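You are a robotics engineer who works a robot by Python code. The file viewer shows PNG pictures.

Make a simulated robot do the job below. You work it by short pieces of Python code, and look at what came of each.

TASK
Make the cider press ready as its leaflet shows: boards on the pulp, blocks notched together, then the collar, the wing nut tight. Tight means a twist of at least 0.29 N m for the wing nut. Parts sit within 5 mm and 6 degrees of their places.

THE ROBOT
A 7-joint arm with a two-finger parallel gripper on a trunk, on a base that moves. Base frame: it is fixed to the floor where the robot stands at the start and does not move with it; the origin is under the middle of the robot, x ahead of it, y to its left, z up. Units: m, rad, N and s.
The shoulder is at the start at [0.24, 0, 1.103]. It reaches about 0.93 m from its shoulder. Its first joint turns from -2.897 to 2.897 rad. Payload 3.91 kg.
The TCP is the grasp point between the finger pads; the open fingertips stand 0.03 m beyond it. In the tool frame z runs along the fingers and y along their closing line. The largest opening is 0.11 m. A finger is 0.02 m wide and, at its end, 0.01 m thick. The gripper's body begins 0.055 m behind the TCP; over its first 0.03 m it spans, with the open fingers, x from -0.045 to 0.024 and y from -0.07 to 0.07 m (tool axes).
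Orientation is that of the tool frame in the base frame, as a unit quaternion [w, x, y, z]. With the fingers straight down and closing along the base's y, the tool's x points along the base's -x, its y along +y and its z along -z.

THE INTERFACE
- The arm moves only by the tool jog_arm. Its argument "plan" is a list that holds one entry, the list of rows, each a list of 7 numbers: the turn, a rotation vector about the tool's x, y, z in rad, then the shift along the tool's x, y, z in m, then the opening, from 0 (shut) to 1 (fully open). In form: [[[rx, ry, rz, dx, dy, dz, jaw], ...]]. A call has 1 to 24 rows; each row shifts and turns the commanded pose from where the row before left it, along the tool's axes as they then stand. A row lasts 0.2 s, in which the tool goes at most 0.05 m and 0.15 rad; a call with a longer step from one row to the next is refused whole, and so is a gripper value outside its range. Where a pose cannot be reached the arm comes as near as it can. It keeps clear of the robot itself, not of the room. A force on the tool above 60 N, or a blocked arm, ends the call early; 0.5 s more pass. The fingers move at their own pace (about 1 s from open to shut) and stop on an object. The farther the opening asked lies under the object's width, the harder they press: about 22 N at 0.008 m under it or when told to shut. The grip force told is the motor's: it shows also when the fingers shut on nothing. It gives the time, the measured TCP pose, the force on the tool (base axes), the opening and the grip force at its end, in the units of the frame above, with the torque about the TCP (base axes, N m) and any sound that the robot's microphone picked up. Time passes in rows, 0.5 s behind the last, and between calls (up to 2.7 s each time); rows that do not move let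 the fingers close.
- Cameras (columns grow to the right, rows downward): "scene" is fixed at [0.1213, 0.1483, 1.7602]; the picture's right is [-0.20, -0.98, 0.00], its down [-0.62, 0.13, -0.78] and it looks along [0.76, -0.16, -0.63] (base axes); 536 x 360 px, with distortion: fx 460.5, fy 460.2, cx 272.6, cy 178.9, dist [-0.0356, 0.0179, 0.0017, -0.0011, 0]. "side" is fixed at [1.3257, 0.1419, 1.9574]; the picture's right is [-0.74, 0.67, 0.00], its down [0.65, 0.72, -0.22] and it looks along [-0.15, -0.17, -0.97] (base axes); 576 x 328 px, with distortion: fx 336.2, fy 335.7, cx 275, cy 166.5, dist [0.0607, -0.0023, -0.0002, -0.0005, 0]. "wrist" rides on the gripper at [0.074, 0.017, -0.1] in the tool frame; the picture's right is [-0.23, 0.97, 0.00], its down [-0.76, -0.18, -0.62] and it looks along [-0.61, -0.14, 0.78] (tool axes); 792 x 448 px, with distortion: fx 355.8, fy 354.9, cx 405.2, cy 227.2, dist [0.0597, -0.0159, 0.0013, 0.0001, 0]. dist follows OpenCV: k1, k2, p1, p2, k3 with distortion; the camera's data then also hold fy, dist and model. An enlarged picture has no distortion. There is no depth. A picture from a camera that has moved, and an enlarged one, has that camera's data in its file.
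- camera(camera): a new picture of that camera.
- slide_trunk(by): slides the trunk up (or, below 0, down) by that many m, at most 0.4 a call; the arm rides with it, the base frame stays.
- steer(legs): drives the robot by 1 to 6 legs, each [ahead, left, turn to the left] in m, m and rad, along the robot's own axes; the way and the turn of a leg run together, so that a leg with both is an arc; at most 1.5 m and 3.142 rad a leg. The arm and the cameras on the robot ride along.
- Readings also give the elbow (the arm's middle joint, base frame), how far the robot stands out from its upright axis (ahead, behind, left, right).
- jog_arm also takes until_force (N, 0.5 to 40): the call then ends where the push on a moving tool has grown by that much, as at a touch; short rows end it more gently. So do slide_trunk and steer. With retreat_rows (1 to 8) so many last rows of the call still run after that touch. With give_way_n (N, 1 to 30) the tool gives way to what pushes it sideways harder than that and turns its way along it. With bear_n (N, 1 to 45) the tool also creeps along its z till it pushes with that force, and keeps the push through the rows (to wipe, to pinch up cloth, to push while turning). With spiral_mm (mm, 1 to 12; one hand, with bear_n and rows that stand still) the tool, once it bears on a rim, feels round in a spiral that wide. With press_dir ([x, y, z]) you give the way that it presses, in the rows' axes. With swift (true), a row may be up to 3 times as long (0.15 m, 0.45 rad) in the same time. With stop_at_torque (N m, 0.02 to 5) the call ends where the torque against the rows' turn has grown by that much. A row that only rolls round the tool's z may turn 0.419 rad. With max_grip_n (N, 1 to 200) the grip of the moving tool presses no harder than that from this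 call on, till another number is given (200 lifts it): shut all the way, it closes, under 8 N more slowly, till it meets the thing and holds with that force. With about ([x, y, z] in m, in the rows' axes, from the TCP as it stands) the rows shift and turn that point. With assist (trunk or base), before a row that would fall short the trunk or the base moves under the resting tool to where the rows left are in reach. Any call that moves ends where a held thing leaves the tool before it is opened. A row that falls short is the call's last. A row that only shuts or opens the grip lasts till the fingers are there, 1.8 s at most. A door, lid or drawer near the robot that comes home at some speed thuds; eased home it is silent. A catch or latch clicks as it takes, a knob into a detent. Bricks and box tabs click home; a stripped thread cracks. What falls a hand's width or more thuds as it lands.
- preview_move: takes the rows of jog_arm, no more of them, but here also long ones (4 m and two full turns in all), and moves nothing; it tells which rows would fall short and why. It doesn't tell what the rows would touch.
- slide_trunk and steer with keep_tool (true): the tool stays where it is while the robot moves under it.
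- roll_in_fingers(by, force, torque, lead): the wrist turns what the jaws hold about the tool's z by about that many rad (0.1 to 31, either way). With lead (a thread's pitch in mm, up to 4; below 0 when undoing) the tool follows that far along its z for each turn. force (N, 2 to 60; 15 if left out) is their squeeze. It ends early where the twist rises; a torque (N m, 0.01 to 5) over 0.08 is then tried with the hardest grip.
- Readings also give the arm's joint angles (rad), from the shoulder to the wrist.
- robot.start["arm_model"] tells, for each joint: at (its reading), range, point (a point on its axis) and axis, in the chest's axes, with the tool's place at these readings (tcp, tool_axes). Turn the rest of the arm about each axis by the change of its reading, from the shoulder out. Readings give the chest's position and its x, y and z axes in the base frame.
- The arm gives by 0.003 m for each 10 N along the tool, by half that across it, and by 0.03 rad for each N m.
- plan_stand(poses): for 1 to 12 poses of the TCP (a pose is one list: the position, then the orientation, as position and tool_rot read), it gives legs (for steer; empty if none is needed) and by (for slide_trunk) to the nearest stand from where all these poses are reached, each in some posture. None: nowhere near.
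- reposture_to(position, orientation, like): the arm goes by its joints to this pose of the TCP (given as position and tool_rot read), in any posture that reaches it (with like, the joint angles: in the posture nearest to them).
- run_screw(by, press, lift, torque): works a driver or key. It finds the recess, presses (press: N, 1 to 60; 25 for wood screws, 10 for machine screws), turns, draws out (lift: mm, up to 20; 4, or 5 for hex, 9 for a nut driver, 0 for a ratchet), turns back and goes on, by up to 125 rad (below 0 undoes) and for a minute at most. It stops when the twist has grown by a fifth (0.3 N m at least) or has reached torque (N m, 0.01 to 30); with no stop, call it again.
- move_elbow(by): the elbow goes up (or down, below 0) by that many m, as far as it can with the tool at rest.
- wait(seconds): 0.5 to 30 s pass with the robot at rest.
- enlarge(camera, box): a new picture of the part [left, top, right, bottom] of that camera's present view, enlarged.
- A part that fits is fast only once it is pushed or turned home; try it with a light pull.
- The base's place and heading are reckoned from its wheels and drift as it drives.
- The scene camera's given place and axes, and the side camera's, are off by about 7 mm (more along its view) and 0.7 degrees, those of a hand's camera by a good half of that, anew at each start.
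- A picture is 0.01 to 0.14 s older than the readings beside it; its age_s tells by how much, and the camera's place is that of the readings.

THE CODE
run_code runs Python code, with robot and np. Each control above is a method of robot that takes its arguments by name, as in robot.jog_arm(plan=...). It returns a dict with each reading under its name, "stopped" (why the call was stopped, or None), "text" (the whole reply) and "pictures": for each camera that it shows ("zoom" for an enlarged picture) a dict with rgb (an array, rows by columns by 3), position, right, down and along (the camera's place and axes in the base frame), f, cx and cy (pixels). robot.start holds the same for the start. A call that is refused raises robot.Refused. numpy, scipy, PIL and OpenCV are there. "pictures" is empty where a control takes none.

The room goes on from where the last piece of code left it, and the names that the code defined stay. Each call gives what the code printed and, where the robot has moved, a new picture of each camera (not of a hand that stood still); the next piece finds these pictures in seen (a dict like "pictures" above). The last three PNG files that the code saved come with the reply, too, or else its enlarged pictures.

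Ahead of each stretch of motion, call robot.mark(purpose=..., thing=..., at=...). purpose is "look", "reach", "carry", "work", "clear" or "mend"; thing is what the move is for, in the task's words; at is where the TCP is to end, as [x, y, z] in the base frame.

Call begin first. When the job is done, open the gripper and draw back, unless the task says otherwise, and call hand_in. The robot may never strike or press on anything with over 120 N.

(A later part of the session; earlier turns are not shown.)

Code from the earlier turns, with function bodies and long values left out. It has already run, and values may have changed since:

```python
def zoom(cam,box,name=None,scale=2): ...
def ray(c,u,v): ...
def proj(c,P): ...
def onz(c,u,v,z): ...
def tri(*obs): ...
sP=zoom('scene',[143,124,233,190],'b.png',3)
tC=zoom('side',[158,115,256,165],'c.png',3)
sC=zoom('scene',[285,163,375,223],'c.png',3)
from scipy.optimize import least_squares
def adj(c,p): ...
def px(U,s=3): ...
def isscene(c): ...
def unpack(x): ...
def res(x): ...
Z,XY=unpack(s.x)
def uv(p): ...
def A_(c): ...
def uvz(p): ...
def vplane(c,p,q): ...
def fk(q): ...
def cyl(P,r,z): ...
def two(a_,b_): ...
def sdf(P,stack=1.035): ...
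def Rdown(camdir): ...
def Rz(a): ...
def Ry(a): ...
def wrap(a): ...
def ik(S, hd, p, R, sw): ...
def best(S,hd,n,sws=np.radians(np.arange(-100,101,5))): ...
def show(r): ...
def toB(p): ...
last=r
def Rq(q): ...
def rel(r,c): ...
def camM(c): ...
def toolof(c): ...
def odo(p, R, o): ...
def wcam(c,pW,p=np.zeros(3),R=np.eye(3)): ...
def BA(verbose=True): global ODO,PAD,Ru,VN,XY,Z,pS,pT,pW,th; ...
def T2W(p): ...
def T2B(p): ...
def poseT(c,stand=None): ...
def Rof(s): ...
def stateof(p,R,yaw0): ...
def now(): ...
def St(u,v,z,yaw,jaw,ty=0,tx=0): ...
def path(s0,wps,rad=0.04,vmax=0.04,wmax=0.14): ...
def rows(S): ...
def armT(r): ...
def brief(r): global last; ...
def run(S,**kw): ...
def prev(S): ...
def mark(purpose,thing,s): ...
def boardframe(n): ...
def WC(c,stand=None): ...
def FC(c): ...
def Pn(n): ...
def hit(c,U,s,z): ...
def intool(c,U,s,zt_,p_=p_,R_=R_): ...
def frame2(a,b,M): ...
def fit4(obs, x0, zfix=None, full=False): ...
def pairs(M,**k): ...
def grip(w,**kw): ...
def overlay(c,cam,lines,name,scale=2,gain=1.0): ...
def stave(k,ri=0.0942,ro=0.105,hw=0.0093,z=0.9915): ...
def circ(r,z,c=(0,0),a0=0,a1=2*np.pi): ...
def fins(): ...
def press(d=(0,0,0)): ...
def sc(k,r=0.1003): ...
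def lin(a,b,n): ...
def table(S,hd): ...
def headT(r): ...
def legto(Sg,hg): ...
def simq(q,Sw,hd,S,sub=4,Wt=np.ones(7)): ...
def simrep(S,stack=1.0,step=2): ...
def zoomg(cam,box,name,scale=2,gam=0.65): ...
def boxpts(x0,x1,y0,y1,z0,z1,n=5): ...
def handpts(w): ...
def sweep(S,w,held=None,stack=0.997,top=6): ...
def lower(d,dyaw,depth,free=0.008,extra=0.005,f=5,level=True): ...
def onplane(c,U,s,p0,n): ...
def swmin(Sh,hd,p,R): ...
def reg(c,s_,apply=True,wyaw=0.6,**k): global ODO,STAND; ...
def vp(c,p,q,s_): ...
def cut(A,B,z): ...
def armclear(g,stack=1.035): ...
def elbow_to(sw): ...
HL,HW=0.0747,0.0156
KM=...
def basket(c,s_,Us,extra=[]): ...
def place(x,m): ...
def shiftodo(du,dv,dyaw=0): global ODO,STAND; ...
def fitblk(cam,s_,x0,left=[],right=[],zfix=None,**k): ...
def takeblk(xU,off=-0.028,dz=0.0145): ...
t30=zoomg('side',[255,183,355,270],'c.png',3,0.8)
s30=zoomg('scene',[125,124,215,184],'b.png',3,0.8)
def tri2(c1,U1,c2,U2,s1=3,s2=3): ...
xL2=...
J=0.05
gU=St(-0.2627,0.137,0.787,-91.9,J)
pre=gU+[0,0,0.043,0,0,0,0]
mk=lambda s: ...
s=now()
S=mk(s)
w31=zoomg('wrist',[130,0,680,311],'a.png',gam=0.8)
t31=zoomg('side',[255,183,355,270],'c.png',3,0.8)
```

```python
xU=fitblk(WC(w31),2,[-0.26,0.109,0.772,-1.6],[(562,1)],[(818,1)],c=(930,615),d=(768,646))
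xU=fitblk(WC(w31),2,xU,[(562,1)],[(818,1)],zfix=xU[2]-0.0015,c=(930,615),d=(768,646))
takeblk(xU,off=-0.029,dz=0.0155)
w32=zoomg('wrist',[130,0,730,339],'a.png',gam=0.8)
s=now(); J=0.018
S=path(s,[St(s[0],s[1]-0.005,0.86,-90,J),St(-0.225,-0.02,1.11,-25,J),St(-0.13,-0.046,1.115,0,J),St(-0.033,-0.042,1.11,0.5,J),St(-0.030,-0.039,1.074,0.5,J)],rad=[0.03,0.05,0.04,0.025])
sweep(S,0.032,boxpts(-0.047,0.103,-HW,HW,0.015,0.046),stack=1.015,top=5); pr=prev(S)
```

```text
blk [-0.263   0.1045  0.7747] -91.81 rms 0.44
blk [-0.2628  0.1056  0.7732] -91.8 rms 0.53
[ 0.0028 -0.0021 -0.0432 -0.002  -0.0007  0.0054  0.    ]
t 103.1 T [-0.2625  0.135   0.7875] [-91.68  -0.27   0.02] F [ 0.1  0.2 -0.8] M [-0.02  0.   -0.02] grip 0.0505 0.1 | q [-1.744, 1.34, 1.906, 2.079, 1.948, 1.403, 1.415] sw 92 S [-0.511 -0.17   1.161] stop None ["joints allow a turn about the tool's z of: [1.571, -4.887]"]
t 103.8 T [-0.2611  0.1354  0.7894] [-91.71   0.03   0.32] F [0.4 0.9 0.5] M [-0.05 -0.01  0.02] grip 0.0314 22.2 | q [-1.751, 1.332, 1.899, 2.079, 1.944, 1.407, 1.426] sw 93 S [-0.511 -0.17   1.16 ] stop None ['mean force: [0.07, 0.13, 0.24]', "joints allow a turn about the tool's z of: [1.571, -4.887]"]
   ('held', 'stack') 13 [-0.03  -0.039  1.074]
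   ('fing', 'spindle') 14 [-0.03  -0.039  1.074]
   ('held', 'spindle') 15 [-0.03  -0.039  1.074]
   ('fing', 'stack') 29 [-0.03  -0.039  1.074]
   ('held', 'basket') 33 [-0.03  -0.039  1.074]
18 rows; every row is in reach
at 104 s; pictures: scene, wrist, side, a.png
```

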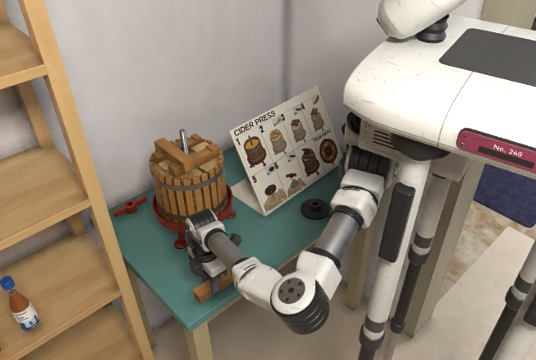

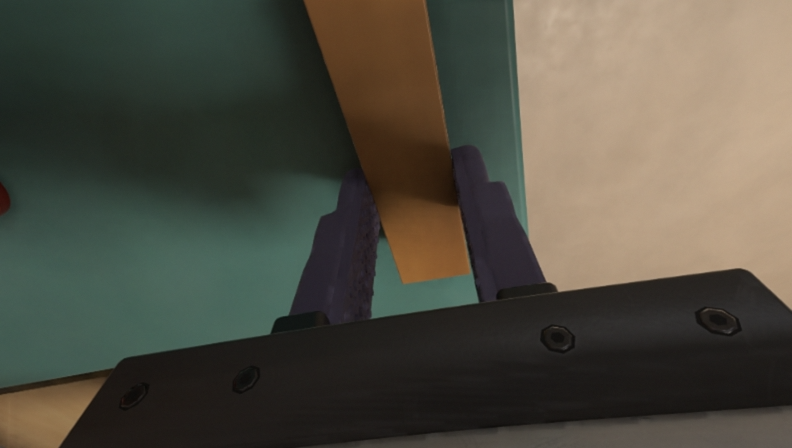

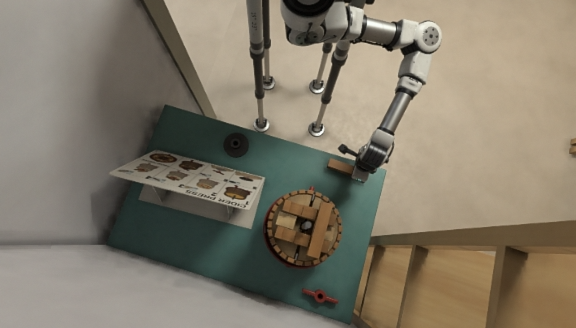

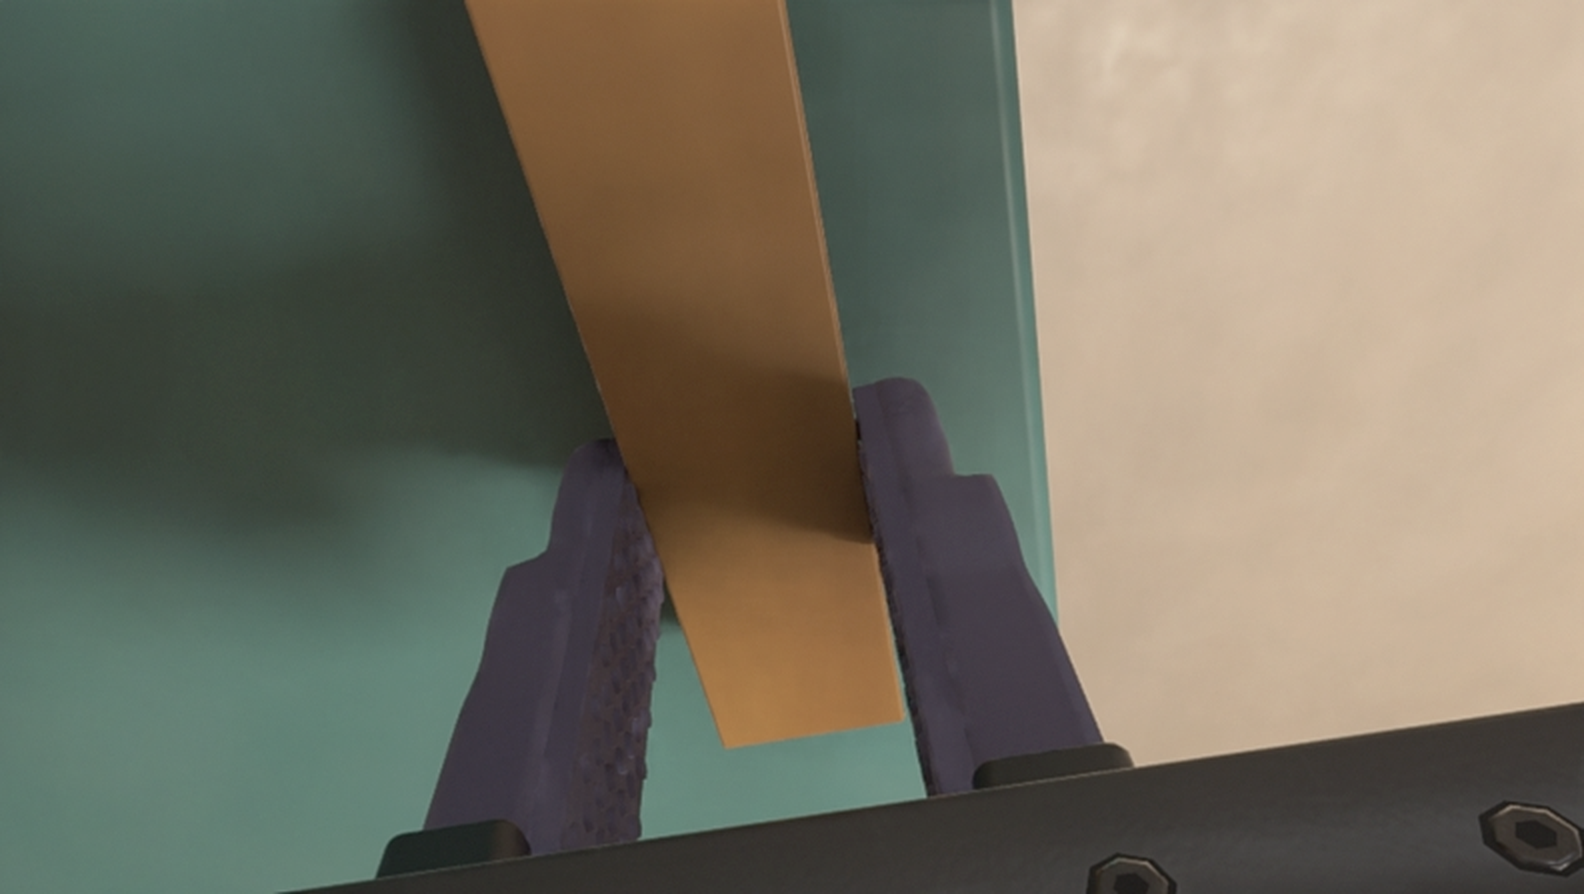

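```python
mark('carry','block',St(-0.028,-0.037,1.051,0,J))
r=run(S)
w33=zoomg('wrist',[0,0,662,374],'a.png',gam=0.8)
t33=zoomg('side',[255,183,355,270],'c.png',3,0.8)
```

```text
t 107.8 T [-0.0298 -0.0391  1.0715] [ 0.23 -0.04  0.28] F [-0.   1.2 -1.3] M [ 0.02  0.02 -0.01] grip 0.0314 22.0 | q [-0.949, 1.847, 1.497, 1.765, 1.288, 1.59, -0.611] sw 80 S [-0.511 -0.17   1.161] stop None ["joints allow a turn about the tool's z of: [3.665, -2.443]"]
at 108 s; pictures: scene, wrist, side, a.png, c.png
```

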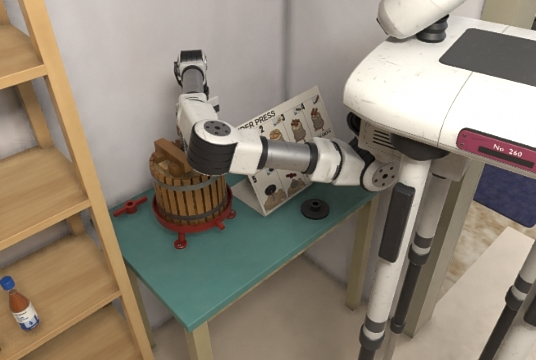

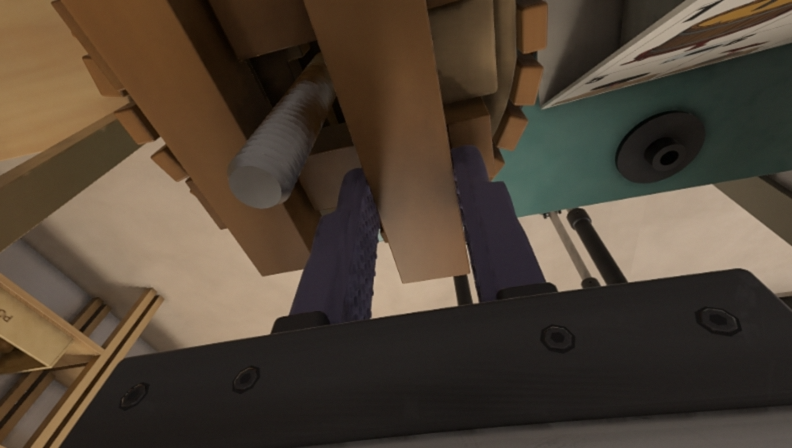

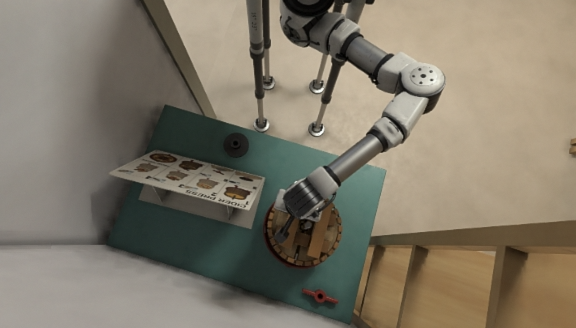

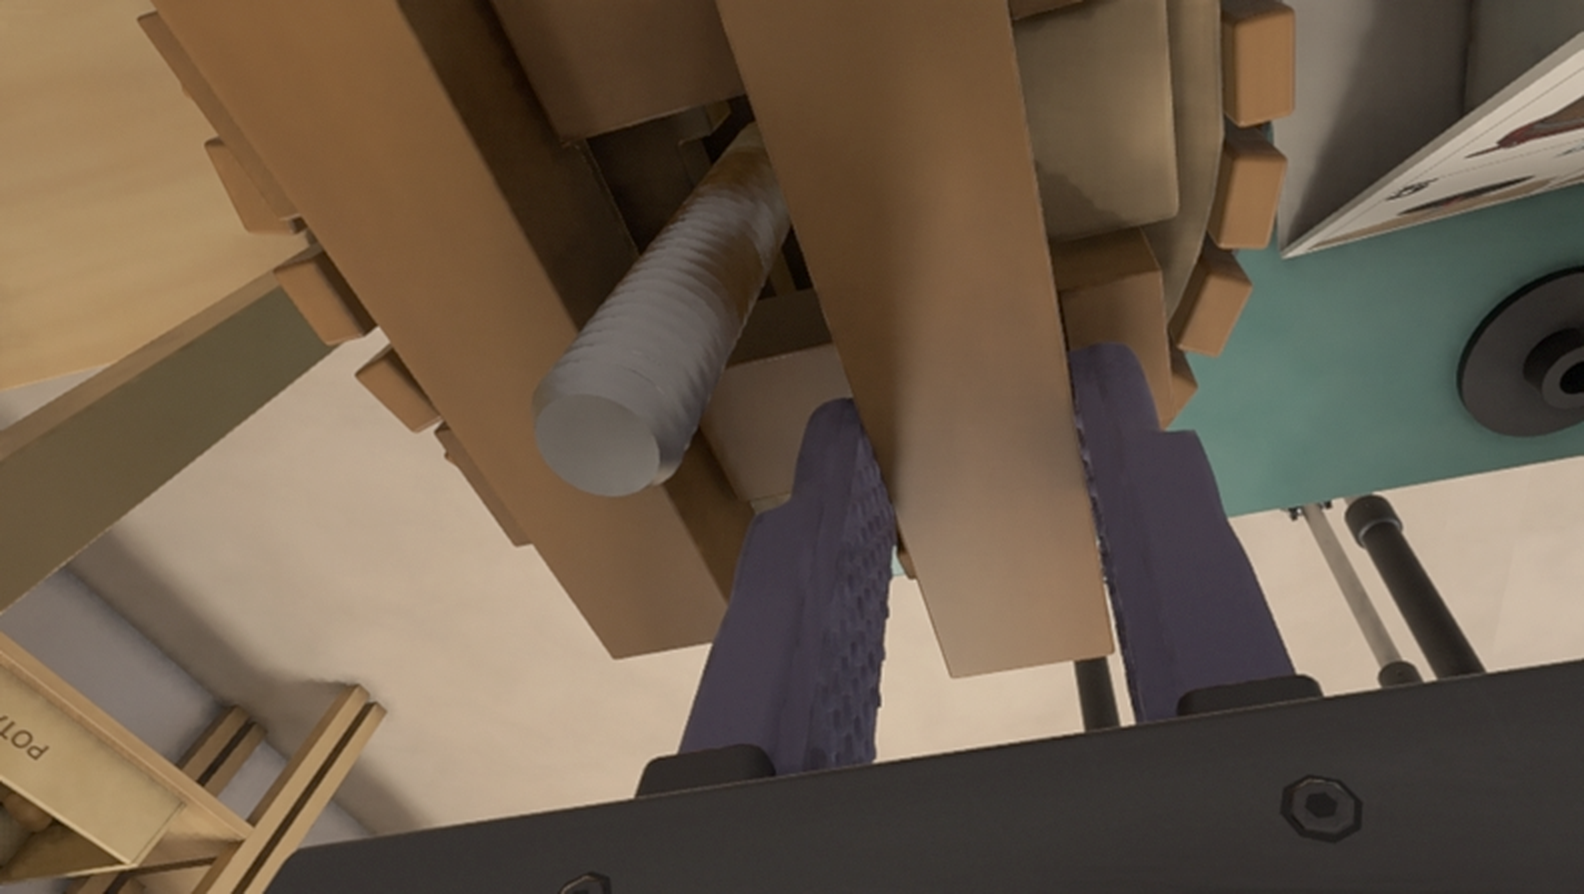

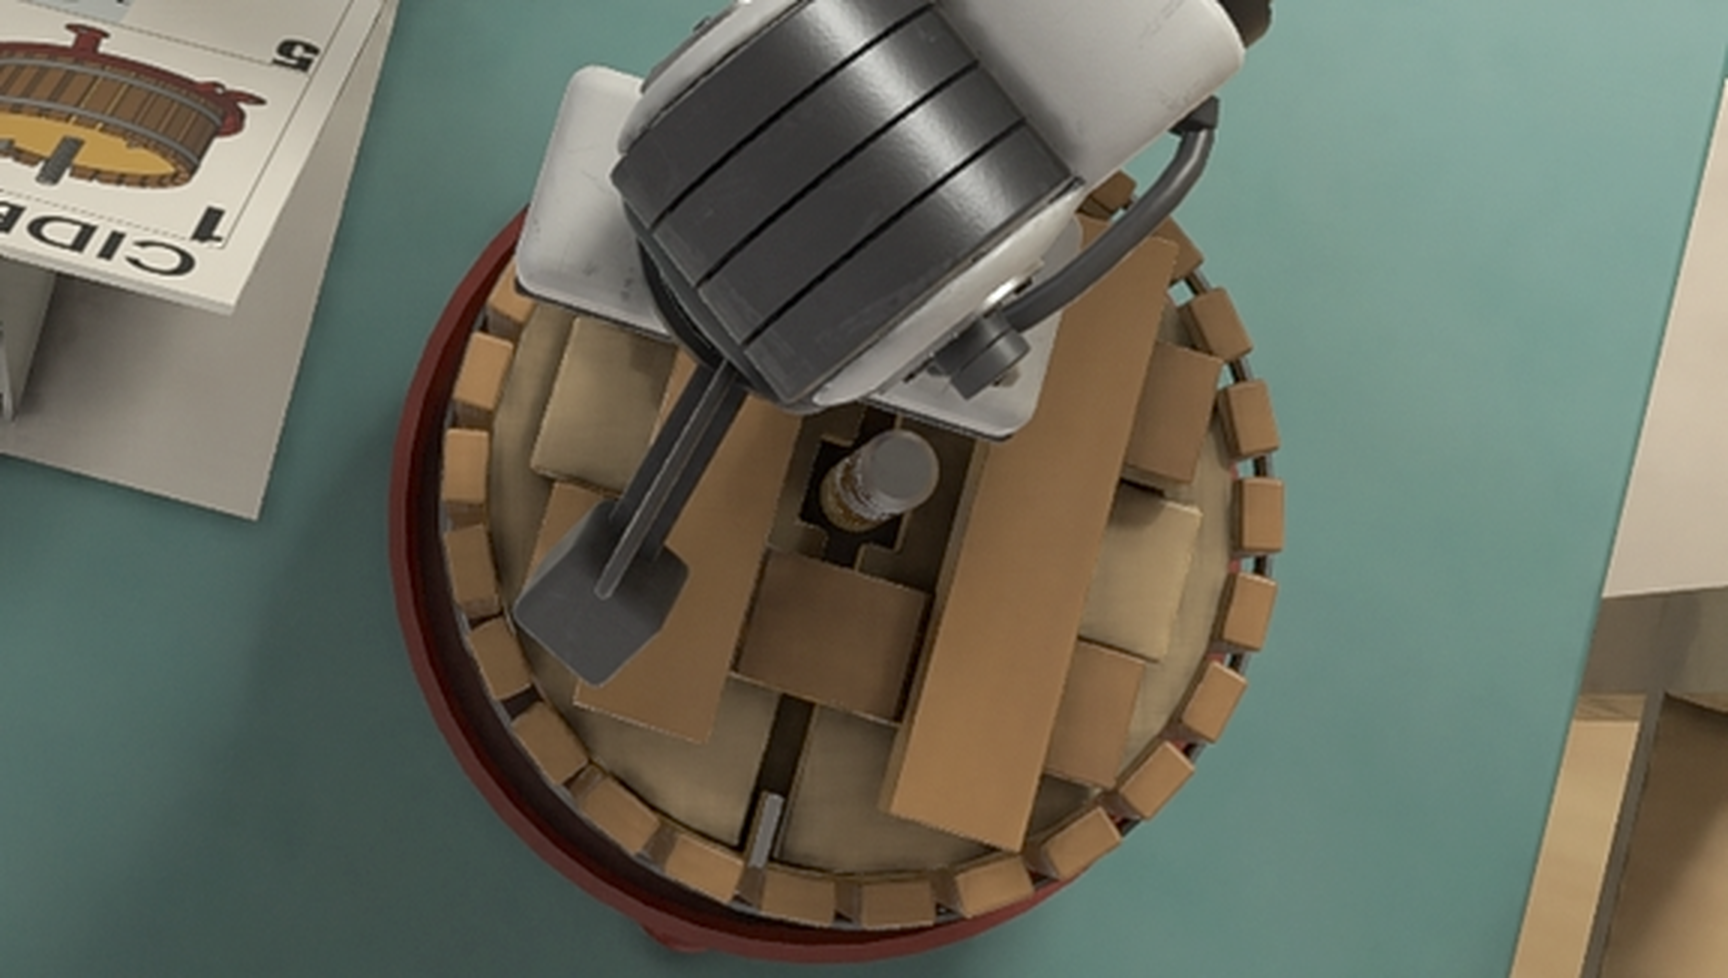

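```python
xL1=fit4([(FC(t31),3,pairs(KM,a=(611,306),b=(646,182),c=(1223,359),d=(1189,484)))],[-0.04,0,1.015,-1.57],zfix=1.015)
nR=[place(x,(0.038,0,0)) for x in (xL1,xL2)]; tgt=np.mean(nR,0); print(nR,tgt,np.degrees(np.arctan2(*(nR[1]-nR[0])[1::-1])))
xU=fitblk(WC(w33),2,[0,-0.04,1.056,0],[(715,1)],[(1007,1)],c=(1114,652),d=(951,678))
print('spindle',hit(WC(w33),(599,445),2,Z['sp']))
xUs=fitblk(FC(t33),3,[0,-0.04,1.054,0],[(803,418)],[(679,350)],zfix=1.054,a=(708,742),b=(574,704))
print(tgt-xUs[:3])
```

```text
fit [-0.039  0.     1.015] [-89.65] rms 0.53
[array([-0.0388, -0.038 ,  1.015 ]), array([ 0.0378, -0.0369,  1.0149])] [-0.0005 -0.0374  1.015 ] 0.8456107456354831
blk [ 0.0005 -0.0393  1.056 ] -0.0 rms 0.4
spindle [ 0.0013 -0.0002  1.0826]
blk [-0.003  -0.0391  1.054 ] 0.37 rms 0.74
[ 0.0026  0.0017 -0.039 ]
at 108 s; pictures: none, as the robot has not moved
```

```python
r=lower([0.0025,0.0014],0.5,0.020,free=0.005,f=7)
t34=zoomg('side',[255,183,355,270],'c.png',3,0.8)
w34=zoomg('wrist',[0,0,662,374],'a.png',gam=0.8)
```

```text
t 110.4 T [-0.0263 -0.0371  1.0521] [ 0.79 -0.08  0.13] F [0.2 0.1 0.4] M [ 0.   -0.04 -0.01] grip 0.0314 22.5 | q [-0.942, 1.826, 1.531, 1.768, 1.316, 1.564, -0.62] sw 80 S [-0.511 -0.17   1.161] stop stopped in row 10: the force on the tool changed by as much as was asked; the commanded pose now lies on the row's line, as far along as the tool got ["joints allow a turn about the tool's z of: [3.665, -2.443]", "stopped in row 10: the force on the tool changed by as much as was asked; the commanded pose now lies on the row's line, as far along as the tool got"]
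at 110 s; pictures: scene, wrist, side, c.png, a.png
```

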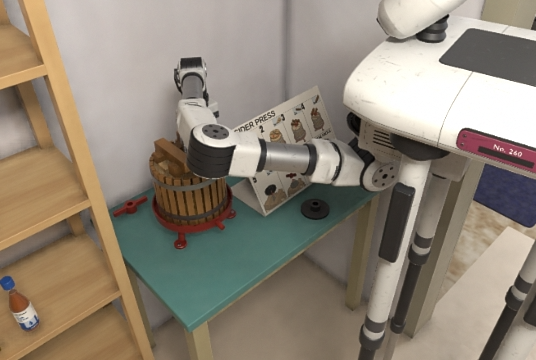

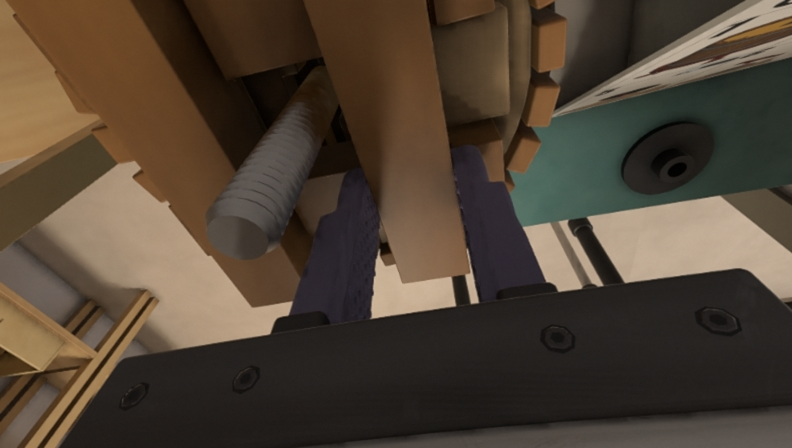

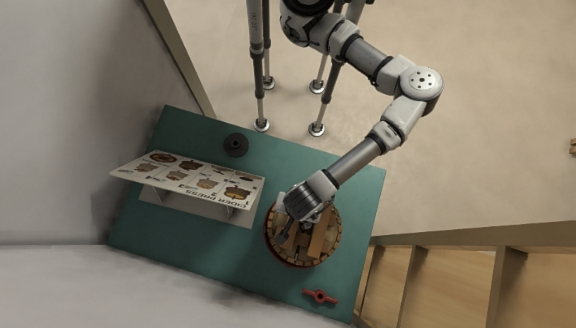

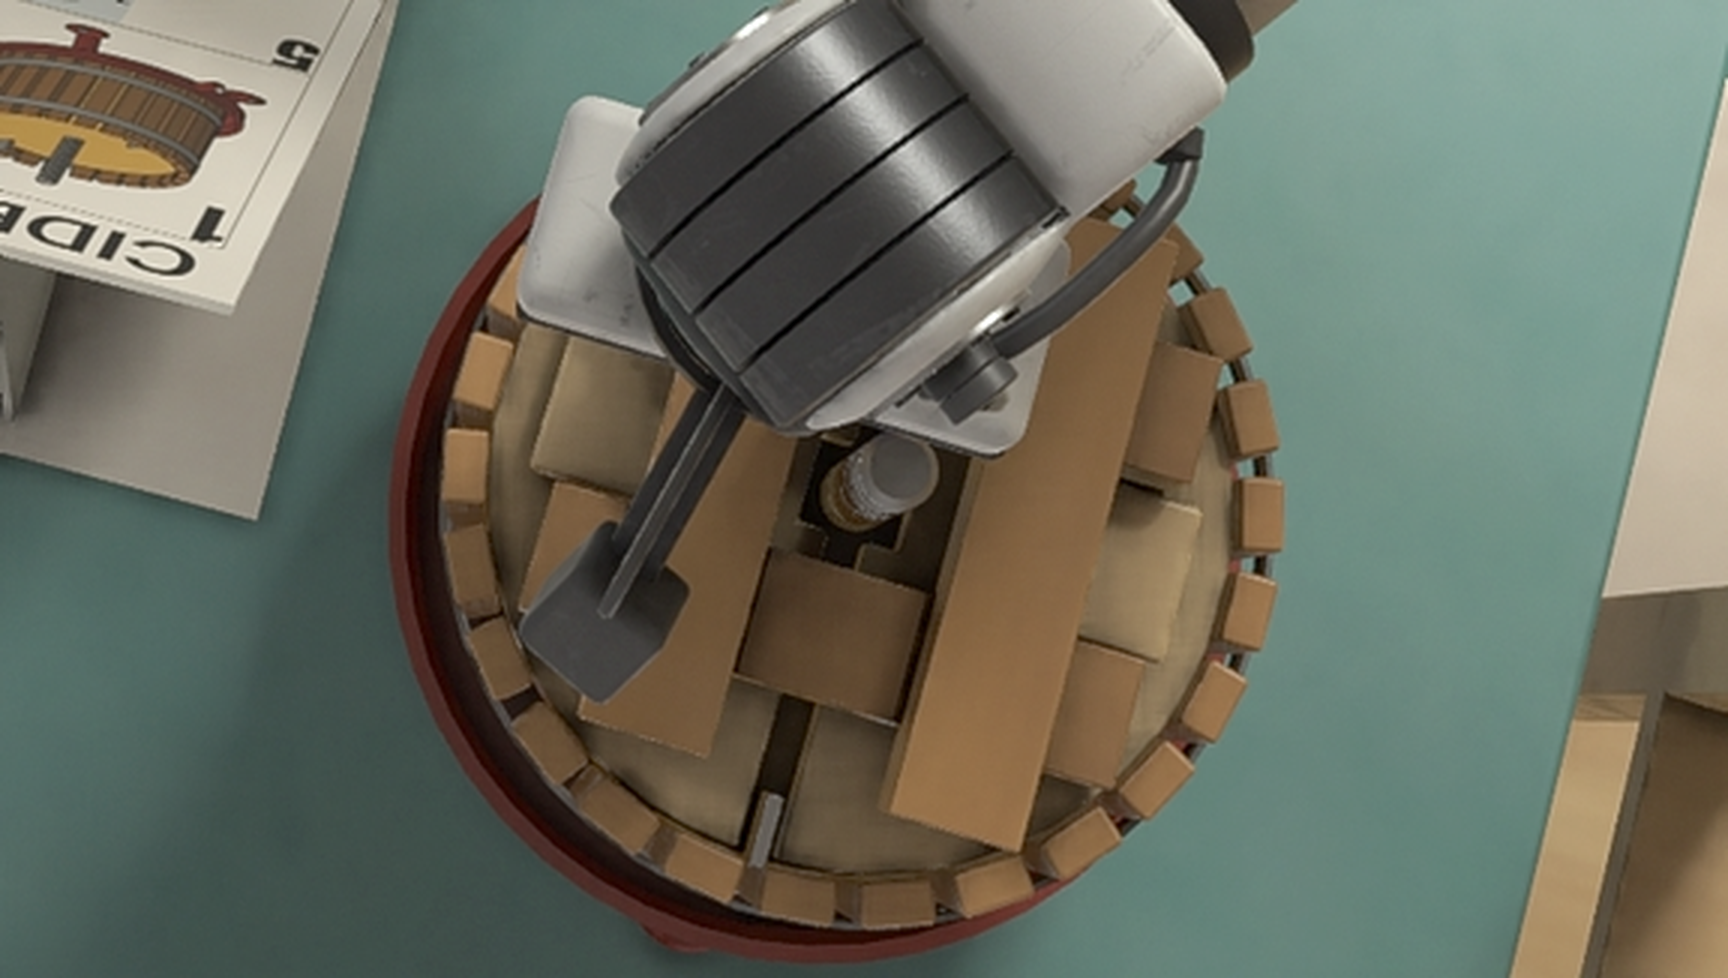

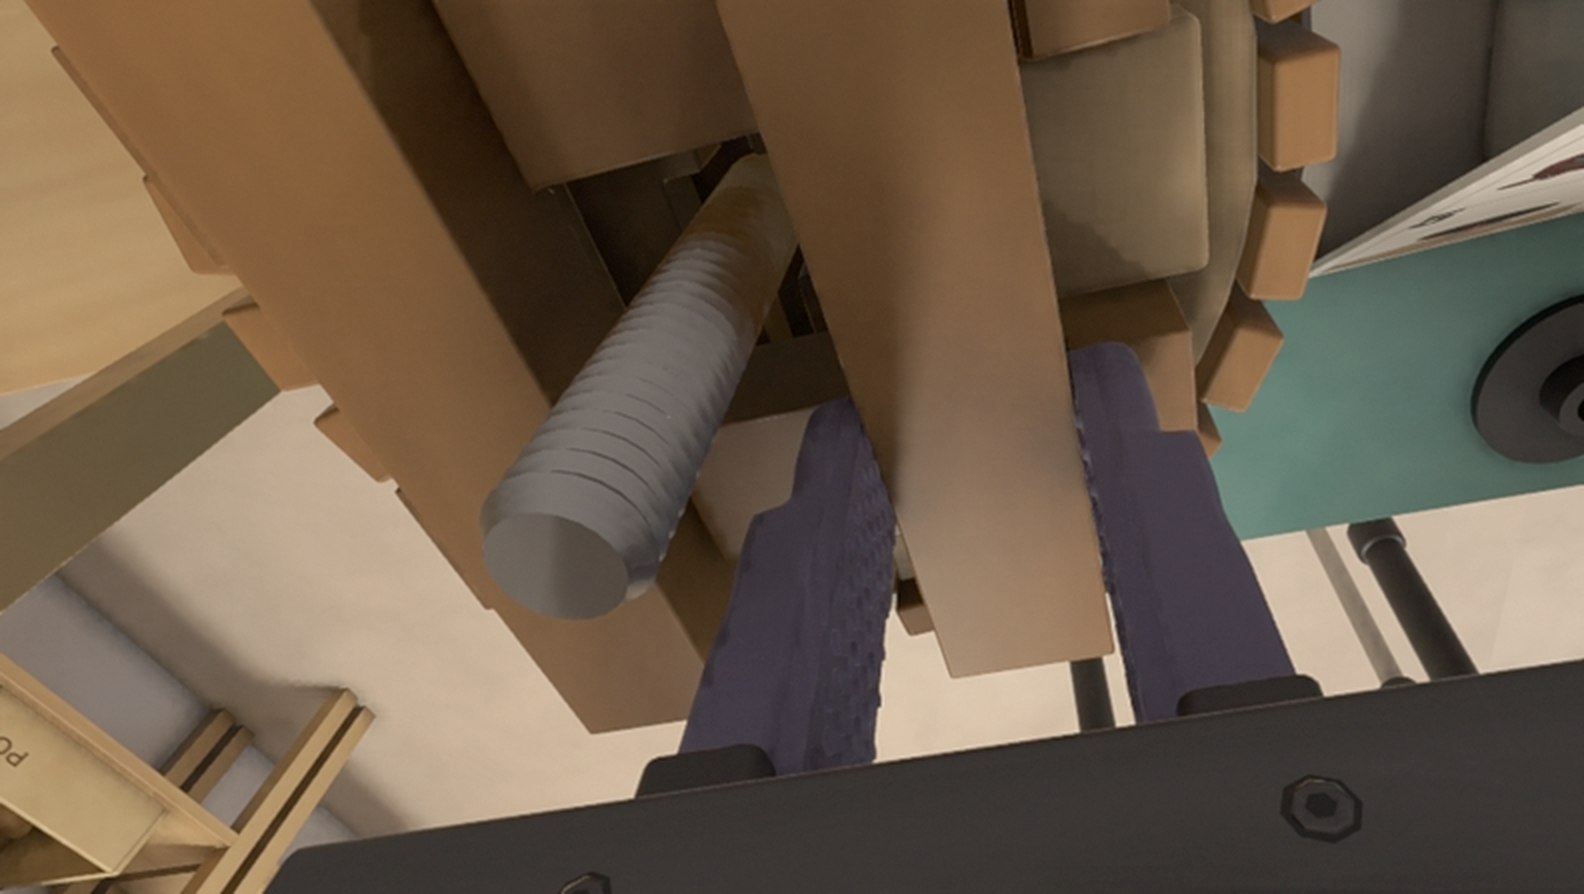

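```python
J=0.056; gC=St(*Pn('col')[:2],0.783,0,J); pre=gC+[0,0,0.045,0,0,0,0]
mk=lambda s: path(s,[St(s[0]-0.006,s[1]-0.002,1.10,0,0.044),St(-0.215,-0.27,1.07,0,J),St(gC[0],gC[1],0.92,0,J),pre],rad=[0.02,0.08,0.03])
s=now(); S=mk(s); sweep(S,0.044,stack=0.99,top=4); pr=prev(S); simrep(S,1.035,3)
mark('clear','block',s+[0,0,0.04,0,0,0,0])
r=grip(0.044)
mark('reach','collar',gC)
r=run(mk(now())); print(armclear(armT(last)))
w35=zoomg('wrist',[200,10,620,247],'a.png',gam=0.6)
t35=zoomg('side',[255,183,355,270],'c.png',3,0.8)
s35=zoomg('scene',[143,120,233,186],'b.png',3,0.8)
```

```text
('fing', 'spindle') 9 [-0.027 -0.037  1.057]
   ('body', 'spindle') 28 [-0.027 -0.037  1.057]
   ('fing', 'basket') 32 [-0.027 -0.037  1.057]
   ('fing', 'stack') 37 [-0.027 -0.037  1.057]
16 rows; every row is in reach
[(1.068, 80, 145, 'spindle'), (1.091, 78, 200, 'spindle'), (1.079, 74, 238, 'shelf'), (1.024, 69, 221, 'shelf'), (0.91, 68, 168, 'stack'), (0.828, 69, 108, 'stack')] [-0.3653  1.7327  2.0705  2.3617  1.8226  1.1071 -1.7905]
t 111.2 T [-0.0263 -0.0371  1.0521] [ 0.79 -0.09  0.13] F [-0.3  0.3 -1.2] M [-0.01  0.01 -0.02] grip 0.0443 0.0 | q [-0.942, 1.826, 1.531, 1.768, 1.316, 1.564, -0.62] sw 80 S [-0.511 -0.17   1.161] stop None ['mean force: [0.17, 0.33, 0.0]', "joints allow a turn about the tool's z of: [3.665, -2.443]"]
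t 114.8 T [-0.2329 -0.3167  0.8288] [ 0.15 -0.04 -0.06] F [-0.3  0.5  0.1] M [-0.03 -0.01  0.  ] grip 0.0567 0.1 | q [-0.403, 1.642, 2.019, 2.36, 1.847, 1.204, -1.77] sw 76 S [-0.511 -0.17   1.161] stop None ["joints allow a turn about the tool's z of: [4.887, -1.571]"]
(0.0907, 'stack')
at 115 s; pictures: scene, wrist, side, a.png, c.png, b.png
```

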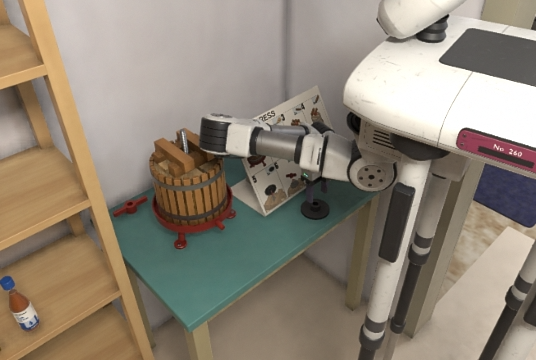

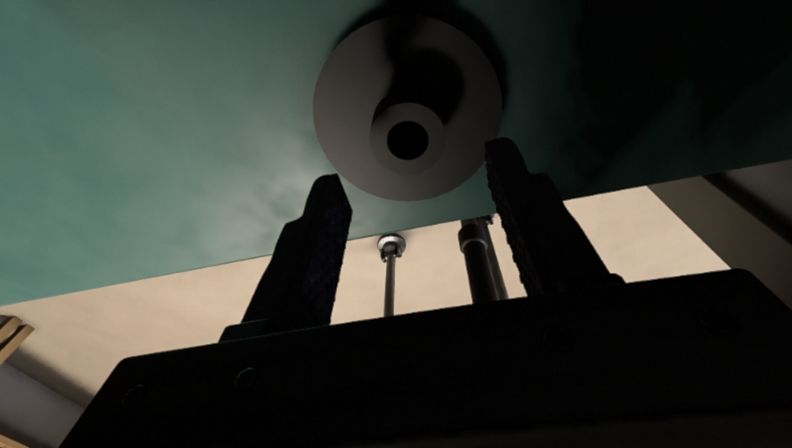

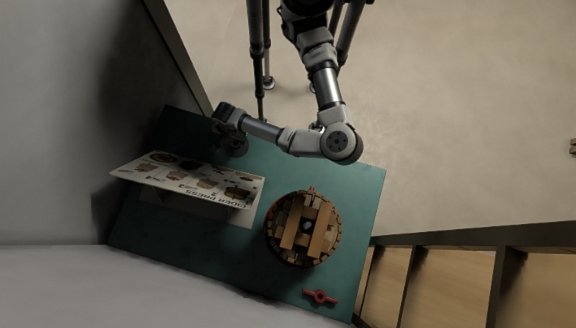

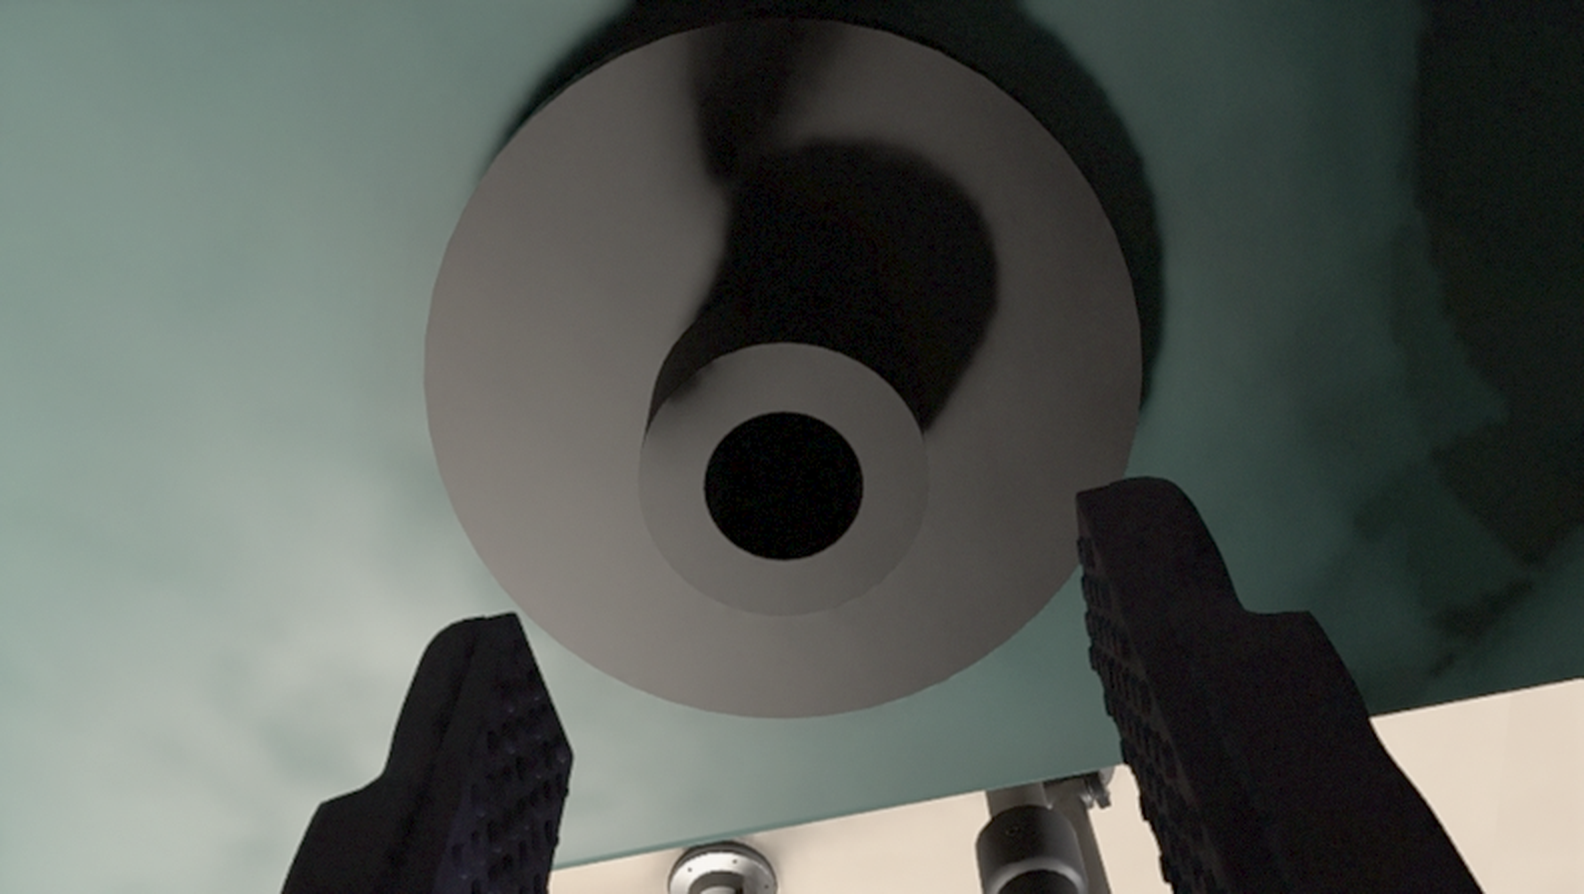

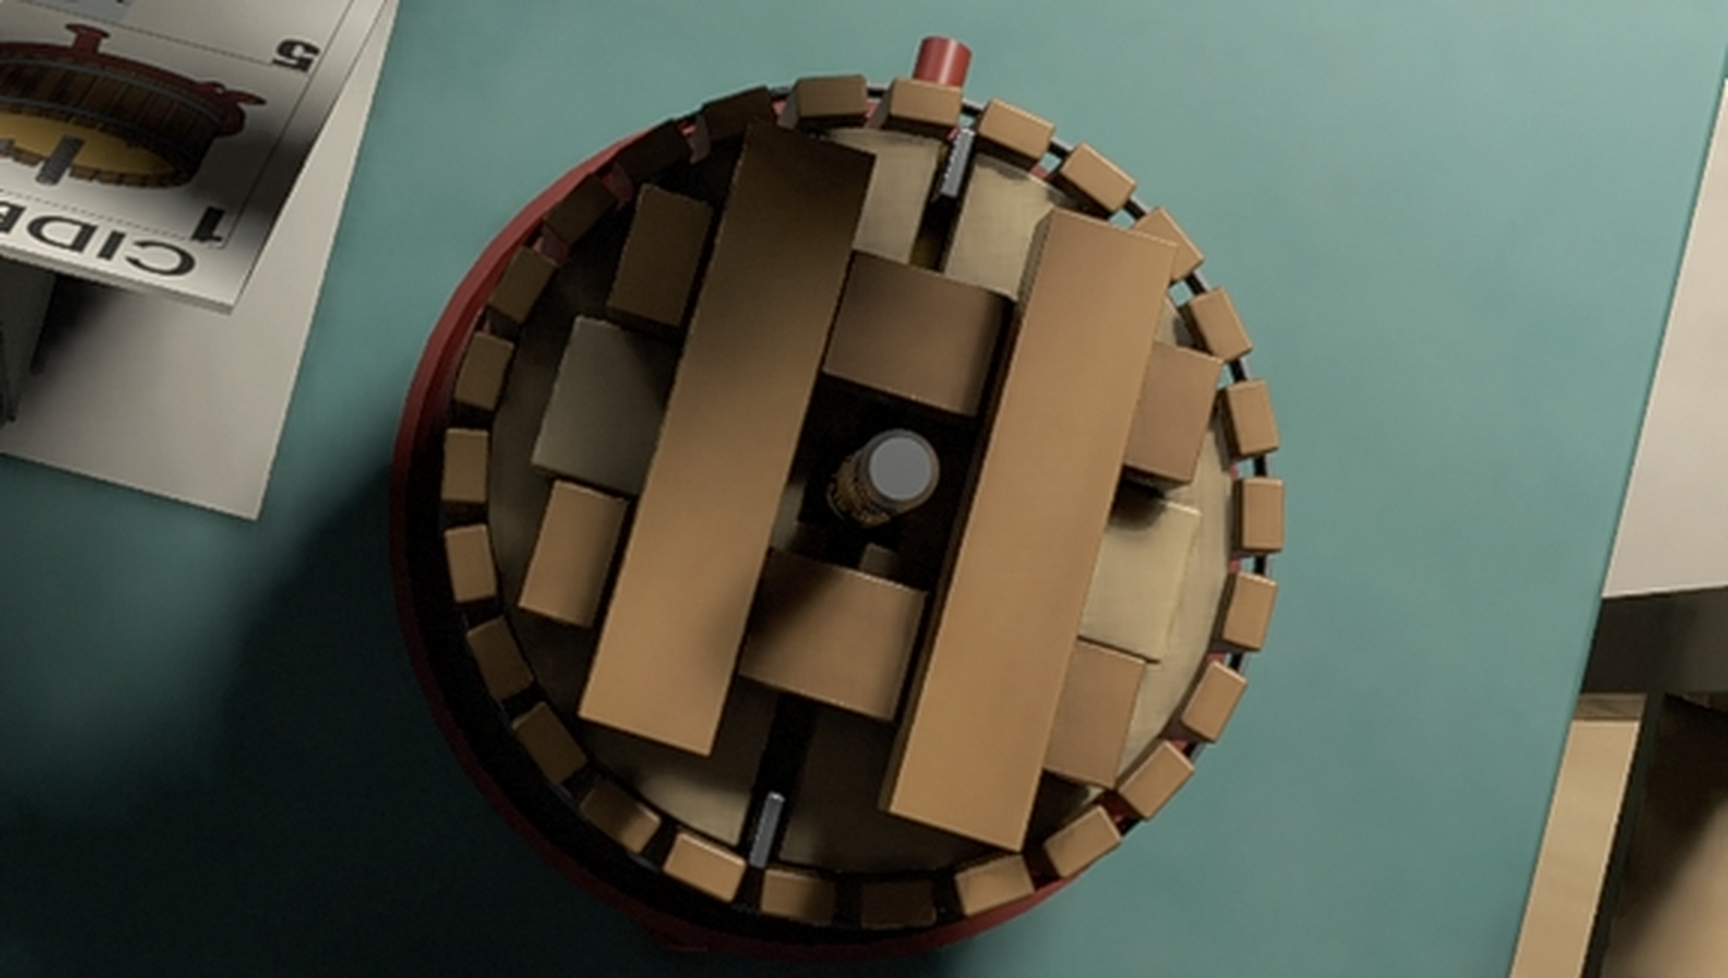

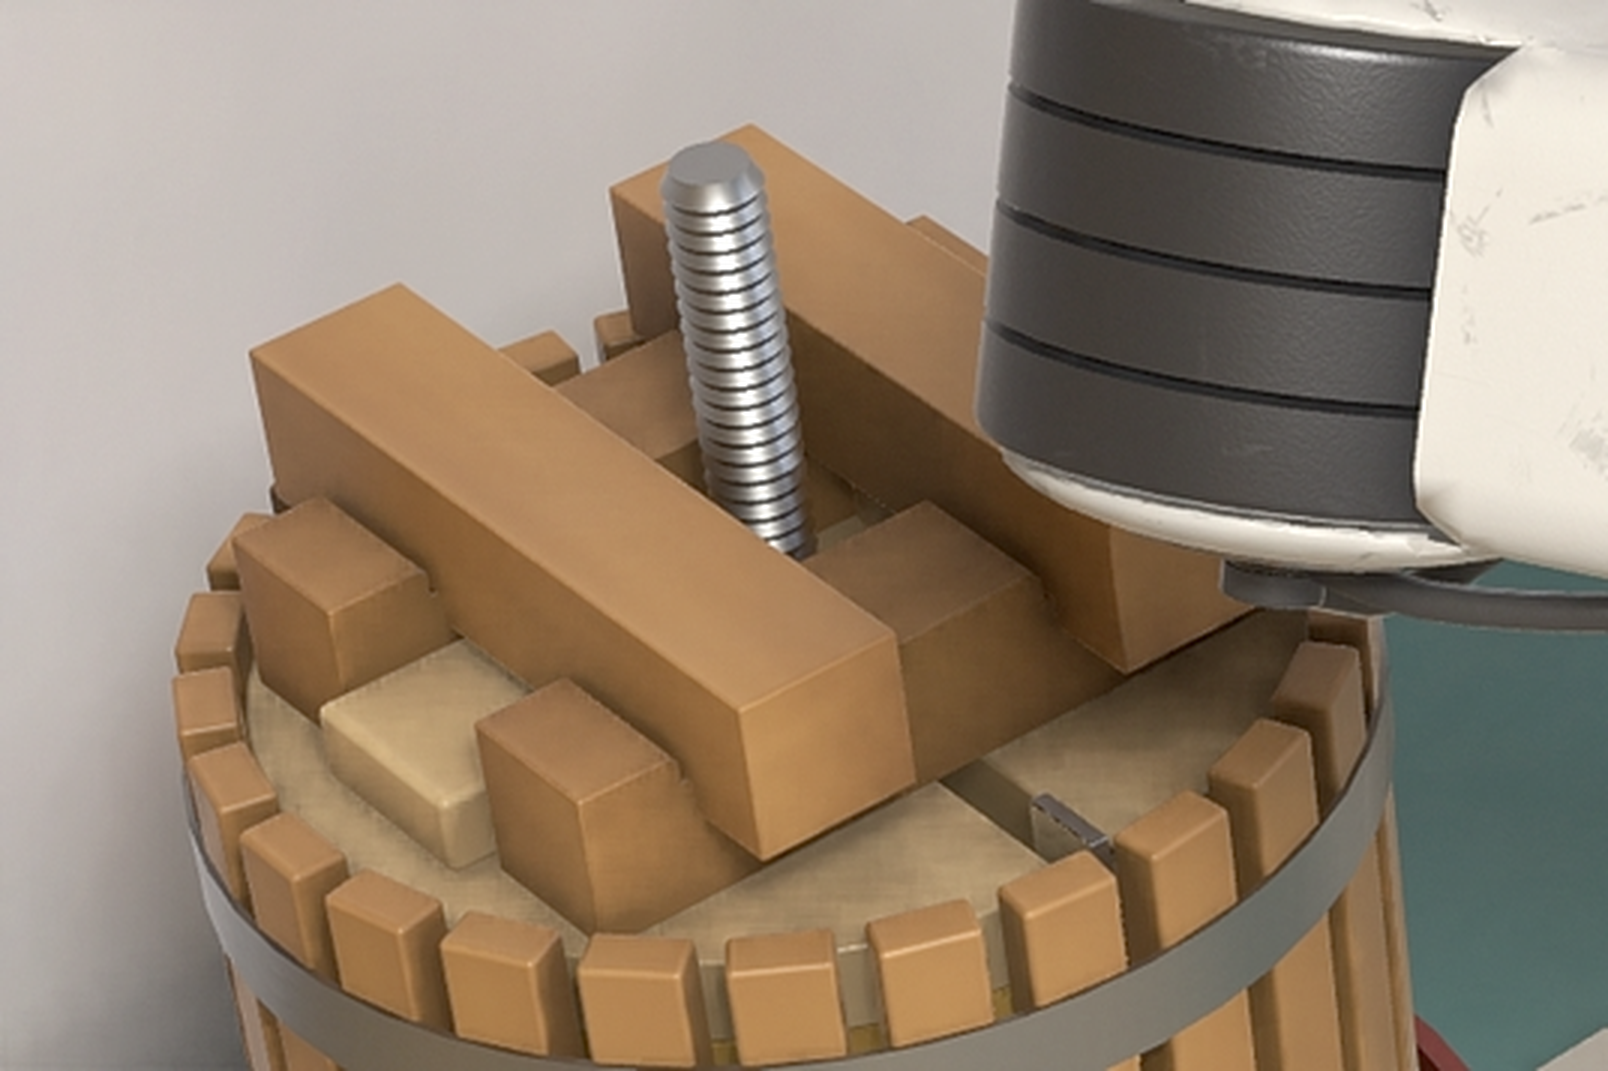

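```python
xU1=fit4([(FC(s35),3,pairs(KM,a=(609,188),b=(751,123),db=(1126,675))),(FC(t35),3,pairs(KM,a=(708,756),b=(579,716),c=(750,123),d=(876,157)))],[0,-0.04,1.036,0],full=True)
xU2=fit4([(FC(s35),3,pairs(KM,a=(249,353),b=(401,282),c=(895,629),d=(739,710))),(FC(t35),3,pairs(KM,a=(1020,850),b=(891,812),c=(1056,206),d=(1177,242)))],[0,0.04,1.036,0],full=True)
def cres(cam,s_,Us,c,z,r_): return [(np.linalg.norm(hit(cam,U,s_,z)[:2]-c)-r_)*1000 for U in Us]
def f(x):
    c=x[:2]
    return cres(FC(tC),3,[(1146,573),(1602,573),(1378,355),(1370,791)],c,x[2],x[3])+cres(FC(sC),3,[(276,812),(797,812),(537,634),(537,983)],c,x[2],x[3])+\
      cres(FC(tC),3,[(1276,543),(1450,543),(1362,460),(1362,627)],c,x[4],x[5])+cres(FC(sC),3,[(441,722),(640,722),(540,789)],c,x[4],x[5])+\
      cres(FC(tC),3,[(1315,543),(1410,543),(1362,497),(1362,589)],c,x[4],x[6])+cres(FC(sC),3,[(487,722),(596,722),(541,687),(541,758)],c,x[4],x[6])
s_=least_squares(f,[-0.232,-0.314,0.748,0.048,0.7686,0.018,0.01],x_scale=1e-3); CM=s_.x; print(CM,s_.fun.std())
def fitcol(cam,sc_,disc,hub,hole,x0):
    s=least_squares(lambda x: cres(cam,sc_,disc,x[:2],x[2]-(CM[4]-CM[2]),CM[3])+cres(cam,sc_,hub,x[:2],x[2],CM[5])+cres(cam,sc_,hole,x[:2],x[2],CM[6]),x0,x_scale=1e-3); print('collar',s.x,s.fun.std()); return s.x
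xc=fitcol(WC(w35),2,[(424,370),(1142,370),(790,18),(785,718)],[(639,480),(929,480),(785,342),(785,616)],[(704,486),(864,486),(784,411),(784,561)],Pn('col'))
# thread pitch from the grooves on the spindle's front
cam=FC(sP); d=cam['position'][:2]/np.linalg.norm(cam['position'][:2]); zs=np.arange(0.975,1.072,0.0001); U=proj(cam,np.c_[np.tile(d*0.0085,(len(zs),1)),zs])
from scipy.ndimage import map_coordinates
pr_=map_coordinates(sP['rgb'].mean(2),[U[:,1],U[:,0]],order=1); pr_-=pr_.mean(); ps=np.arange(0.002,0.006,0.00001); print('pitch',ps[np.argmax([abs(np.sum(pr_*np.exp(2j*np.pi*zs/p))) for p in ps])])
```

```text
fit [-0.0001 -0.0375  1.0337] [ 0.74  0.23 -0.49] rms 0.44
fit [-0.0017  0.0391  1.0348] [ 0.64 -1.17  0.24] rms 0.34
[-0.2322 -0.314   0.7486  0.0481  0.7687  0.0182  0.0099] 0.09447257210523402
collar [-0.2307 -0.3147  0.7669] 0.09295325368435942
pitch 0.003990000000000006
at 115 s; pictures: none, as the robot has not moved
```

```python
s=now(); g=St(xc[0],xc[1],xc[2]+0.014,0,0.056); print(g-s); m=g.copy(); m[2]+=0.022
r=run(np.array([s,m,g]),until_force=5)
if not r['stopped'] and abs(r['contact_force'][2])<4: r=grip(0.022)
w36=zoomg('wrist',[200,50,620,287],'a.png',gam=0.6)
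s=now(); J=0.022
S=path(s,[St(s[0],s[1],0.87,0,J),St(-0.17,-0.2,1.165,0,J),St(-0.002,-0.003,1.172,0,J),St(0,0,1.139,0,J)],rad=[0.04,0.08,0.025])
held=np.vstack([circ(r_,z) for r_ in(0.001,0.01,0.02,0.03,0.04,0.048) for z in(0.033,0.042)])
sweep(S,0.037,held,top=4); pr=prev(S)
```

```text
[ 0.0022  0.002  -0.0479 -0.0025  0.0006  0.001   0.    ]
t 117.2 T [-0.2312 -0.312   0.7807] [ 0.1  -0.08 -0.2 ] F [0.3 0.3 0.2] M [-0.01 -0.   -0.03] grip 0.0567 0.2 | q [-0.389, 1.567, 2.129, 2.295, 1.965, 1.162, -1.768] sw 76 S [-0.511 -0.17   1.161] stop None ["joints allow a turn about the tool's z of: [5.061, -1.745]"]
t 117.9 T [-0.2312 -0.3123  0.7808] [ 0.08 -0.07 -0.22] F [ 0.1 -1.2  1. ] M [-0.07 -0.05  0.01] grip 0.0357 22.0 | q [-0.389, 1.566, 2.128, 2.295, 1.965, 1.162, -1.768] sw 76 S [-0.511 -0.17   1.161] stop None ['mean force: [0.48, -0.41, 0.21]', "joints allow a turn about the tool's z of: [5.061, -1.745]"]
   ('held', 'spindle') 13 [0.    0.    1.139]
   ('fing', 'spindle') 28 [0.    0.    1.139]
   ('held', 'leaf') 43 [-0.231 -0.312  0.791]
   ('cam', 'leaf') 54 [-0.231 -0.312  0.786]
19 rows; every row is in reach
at 118 s; pictures: scene, wrist, side, a.png
```

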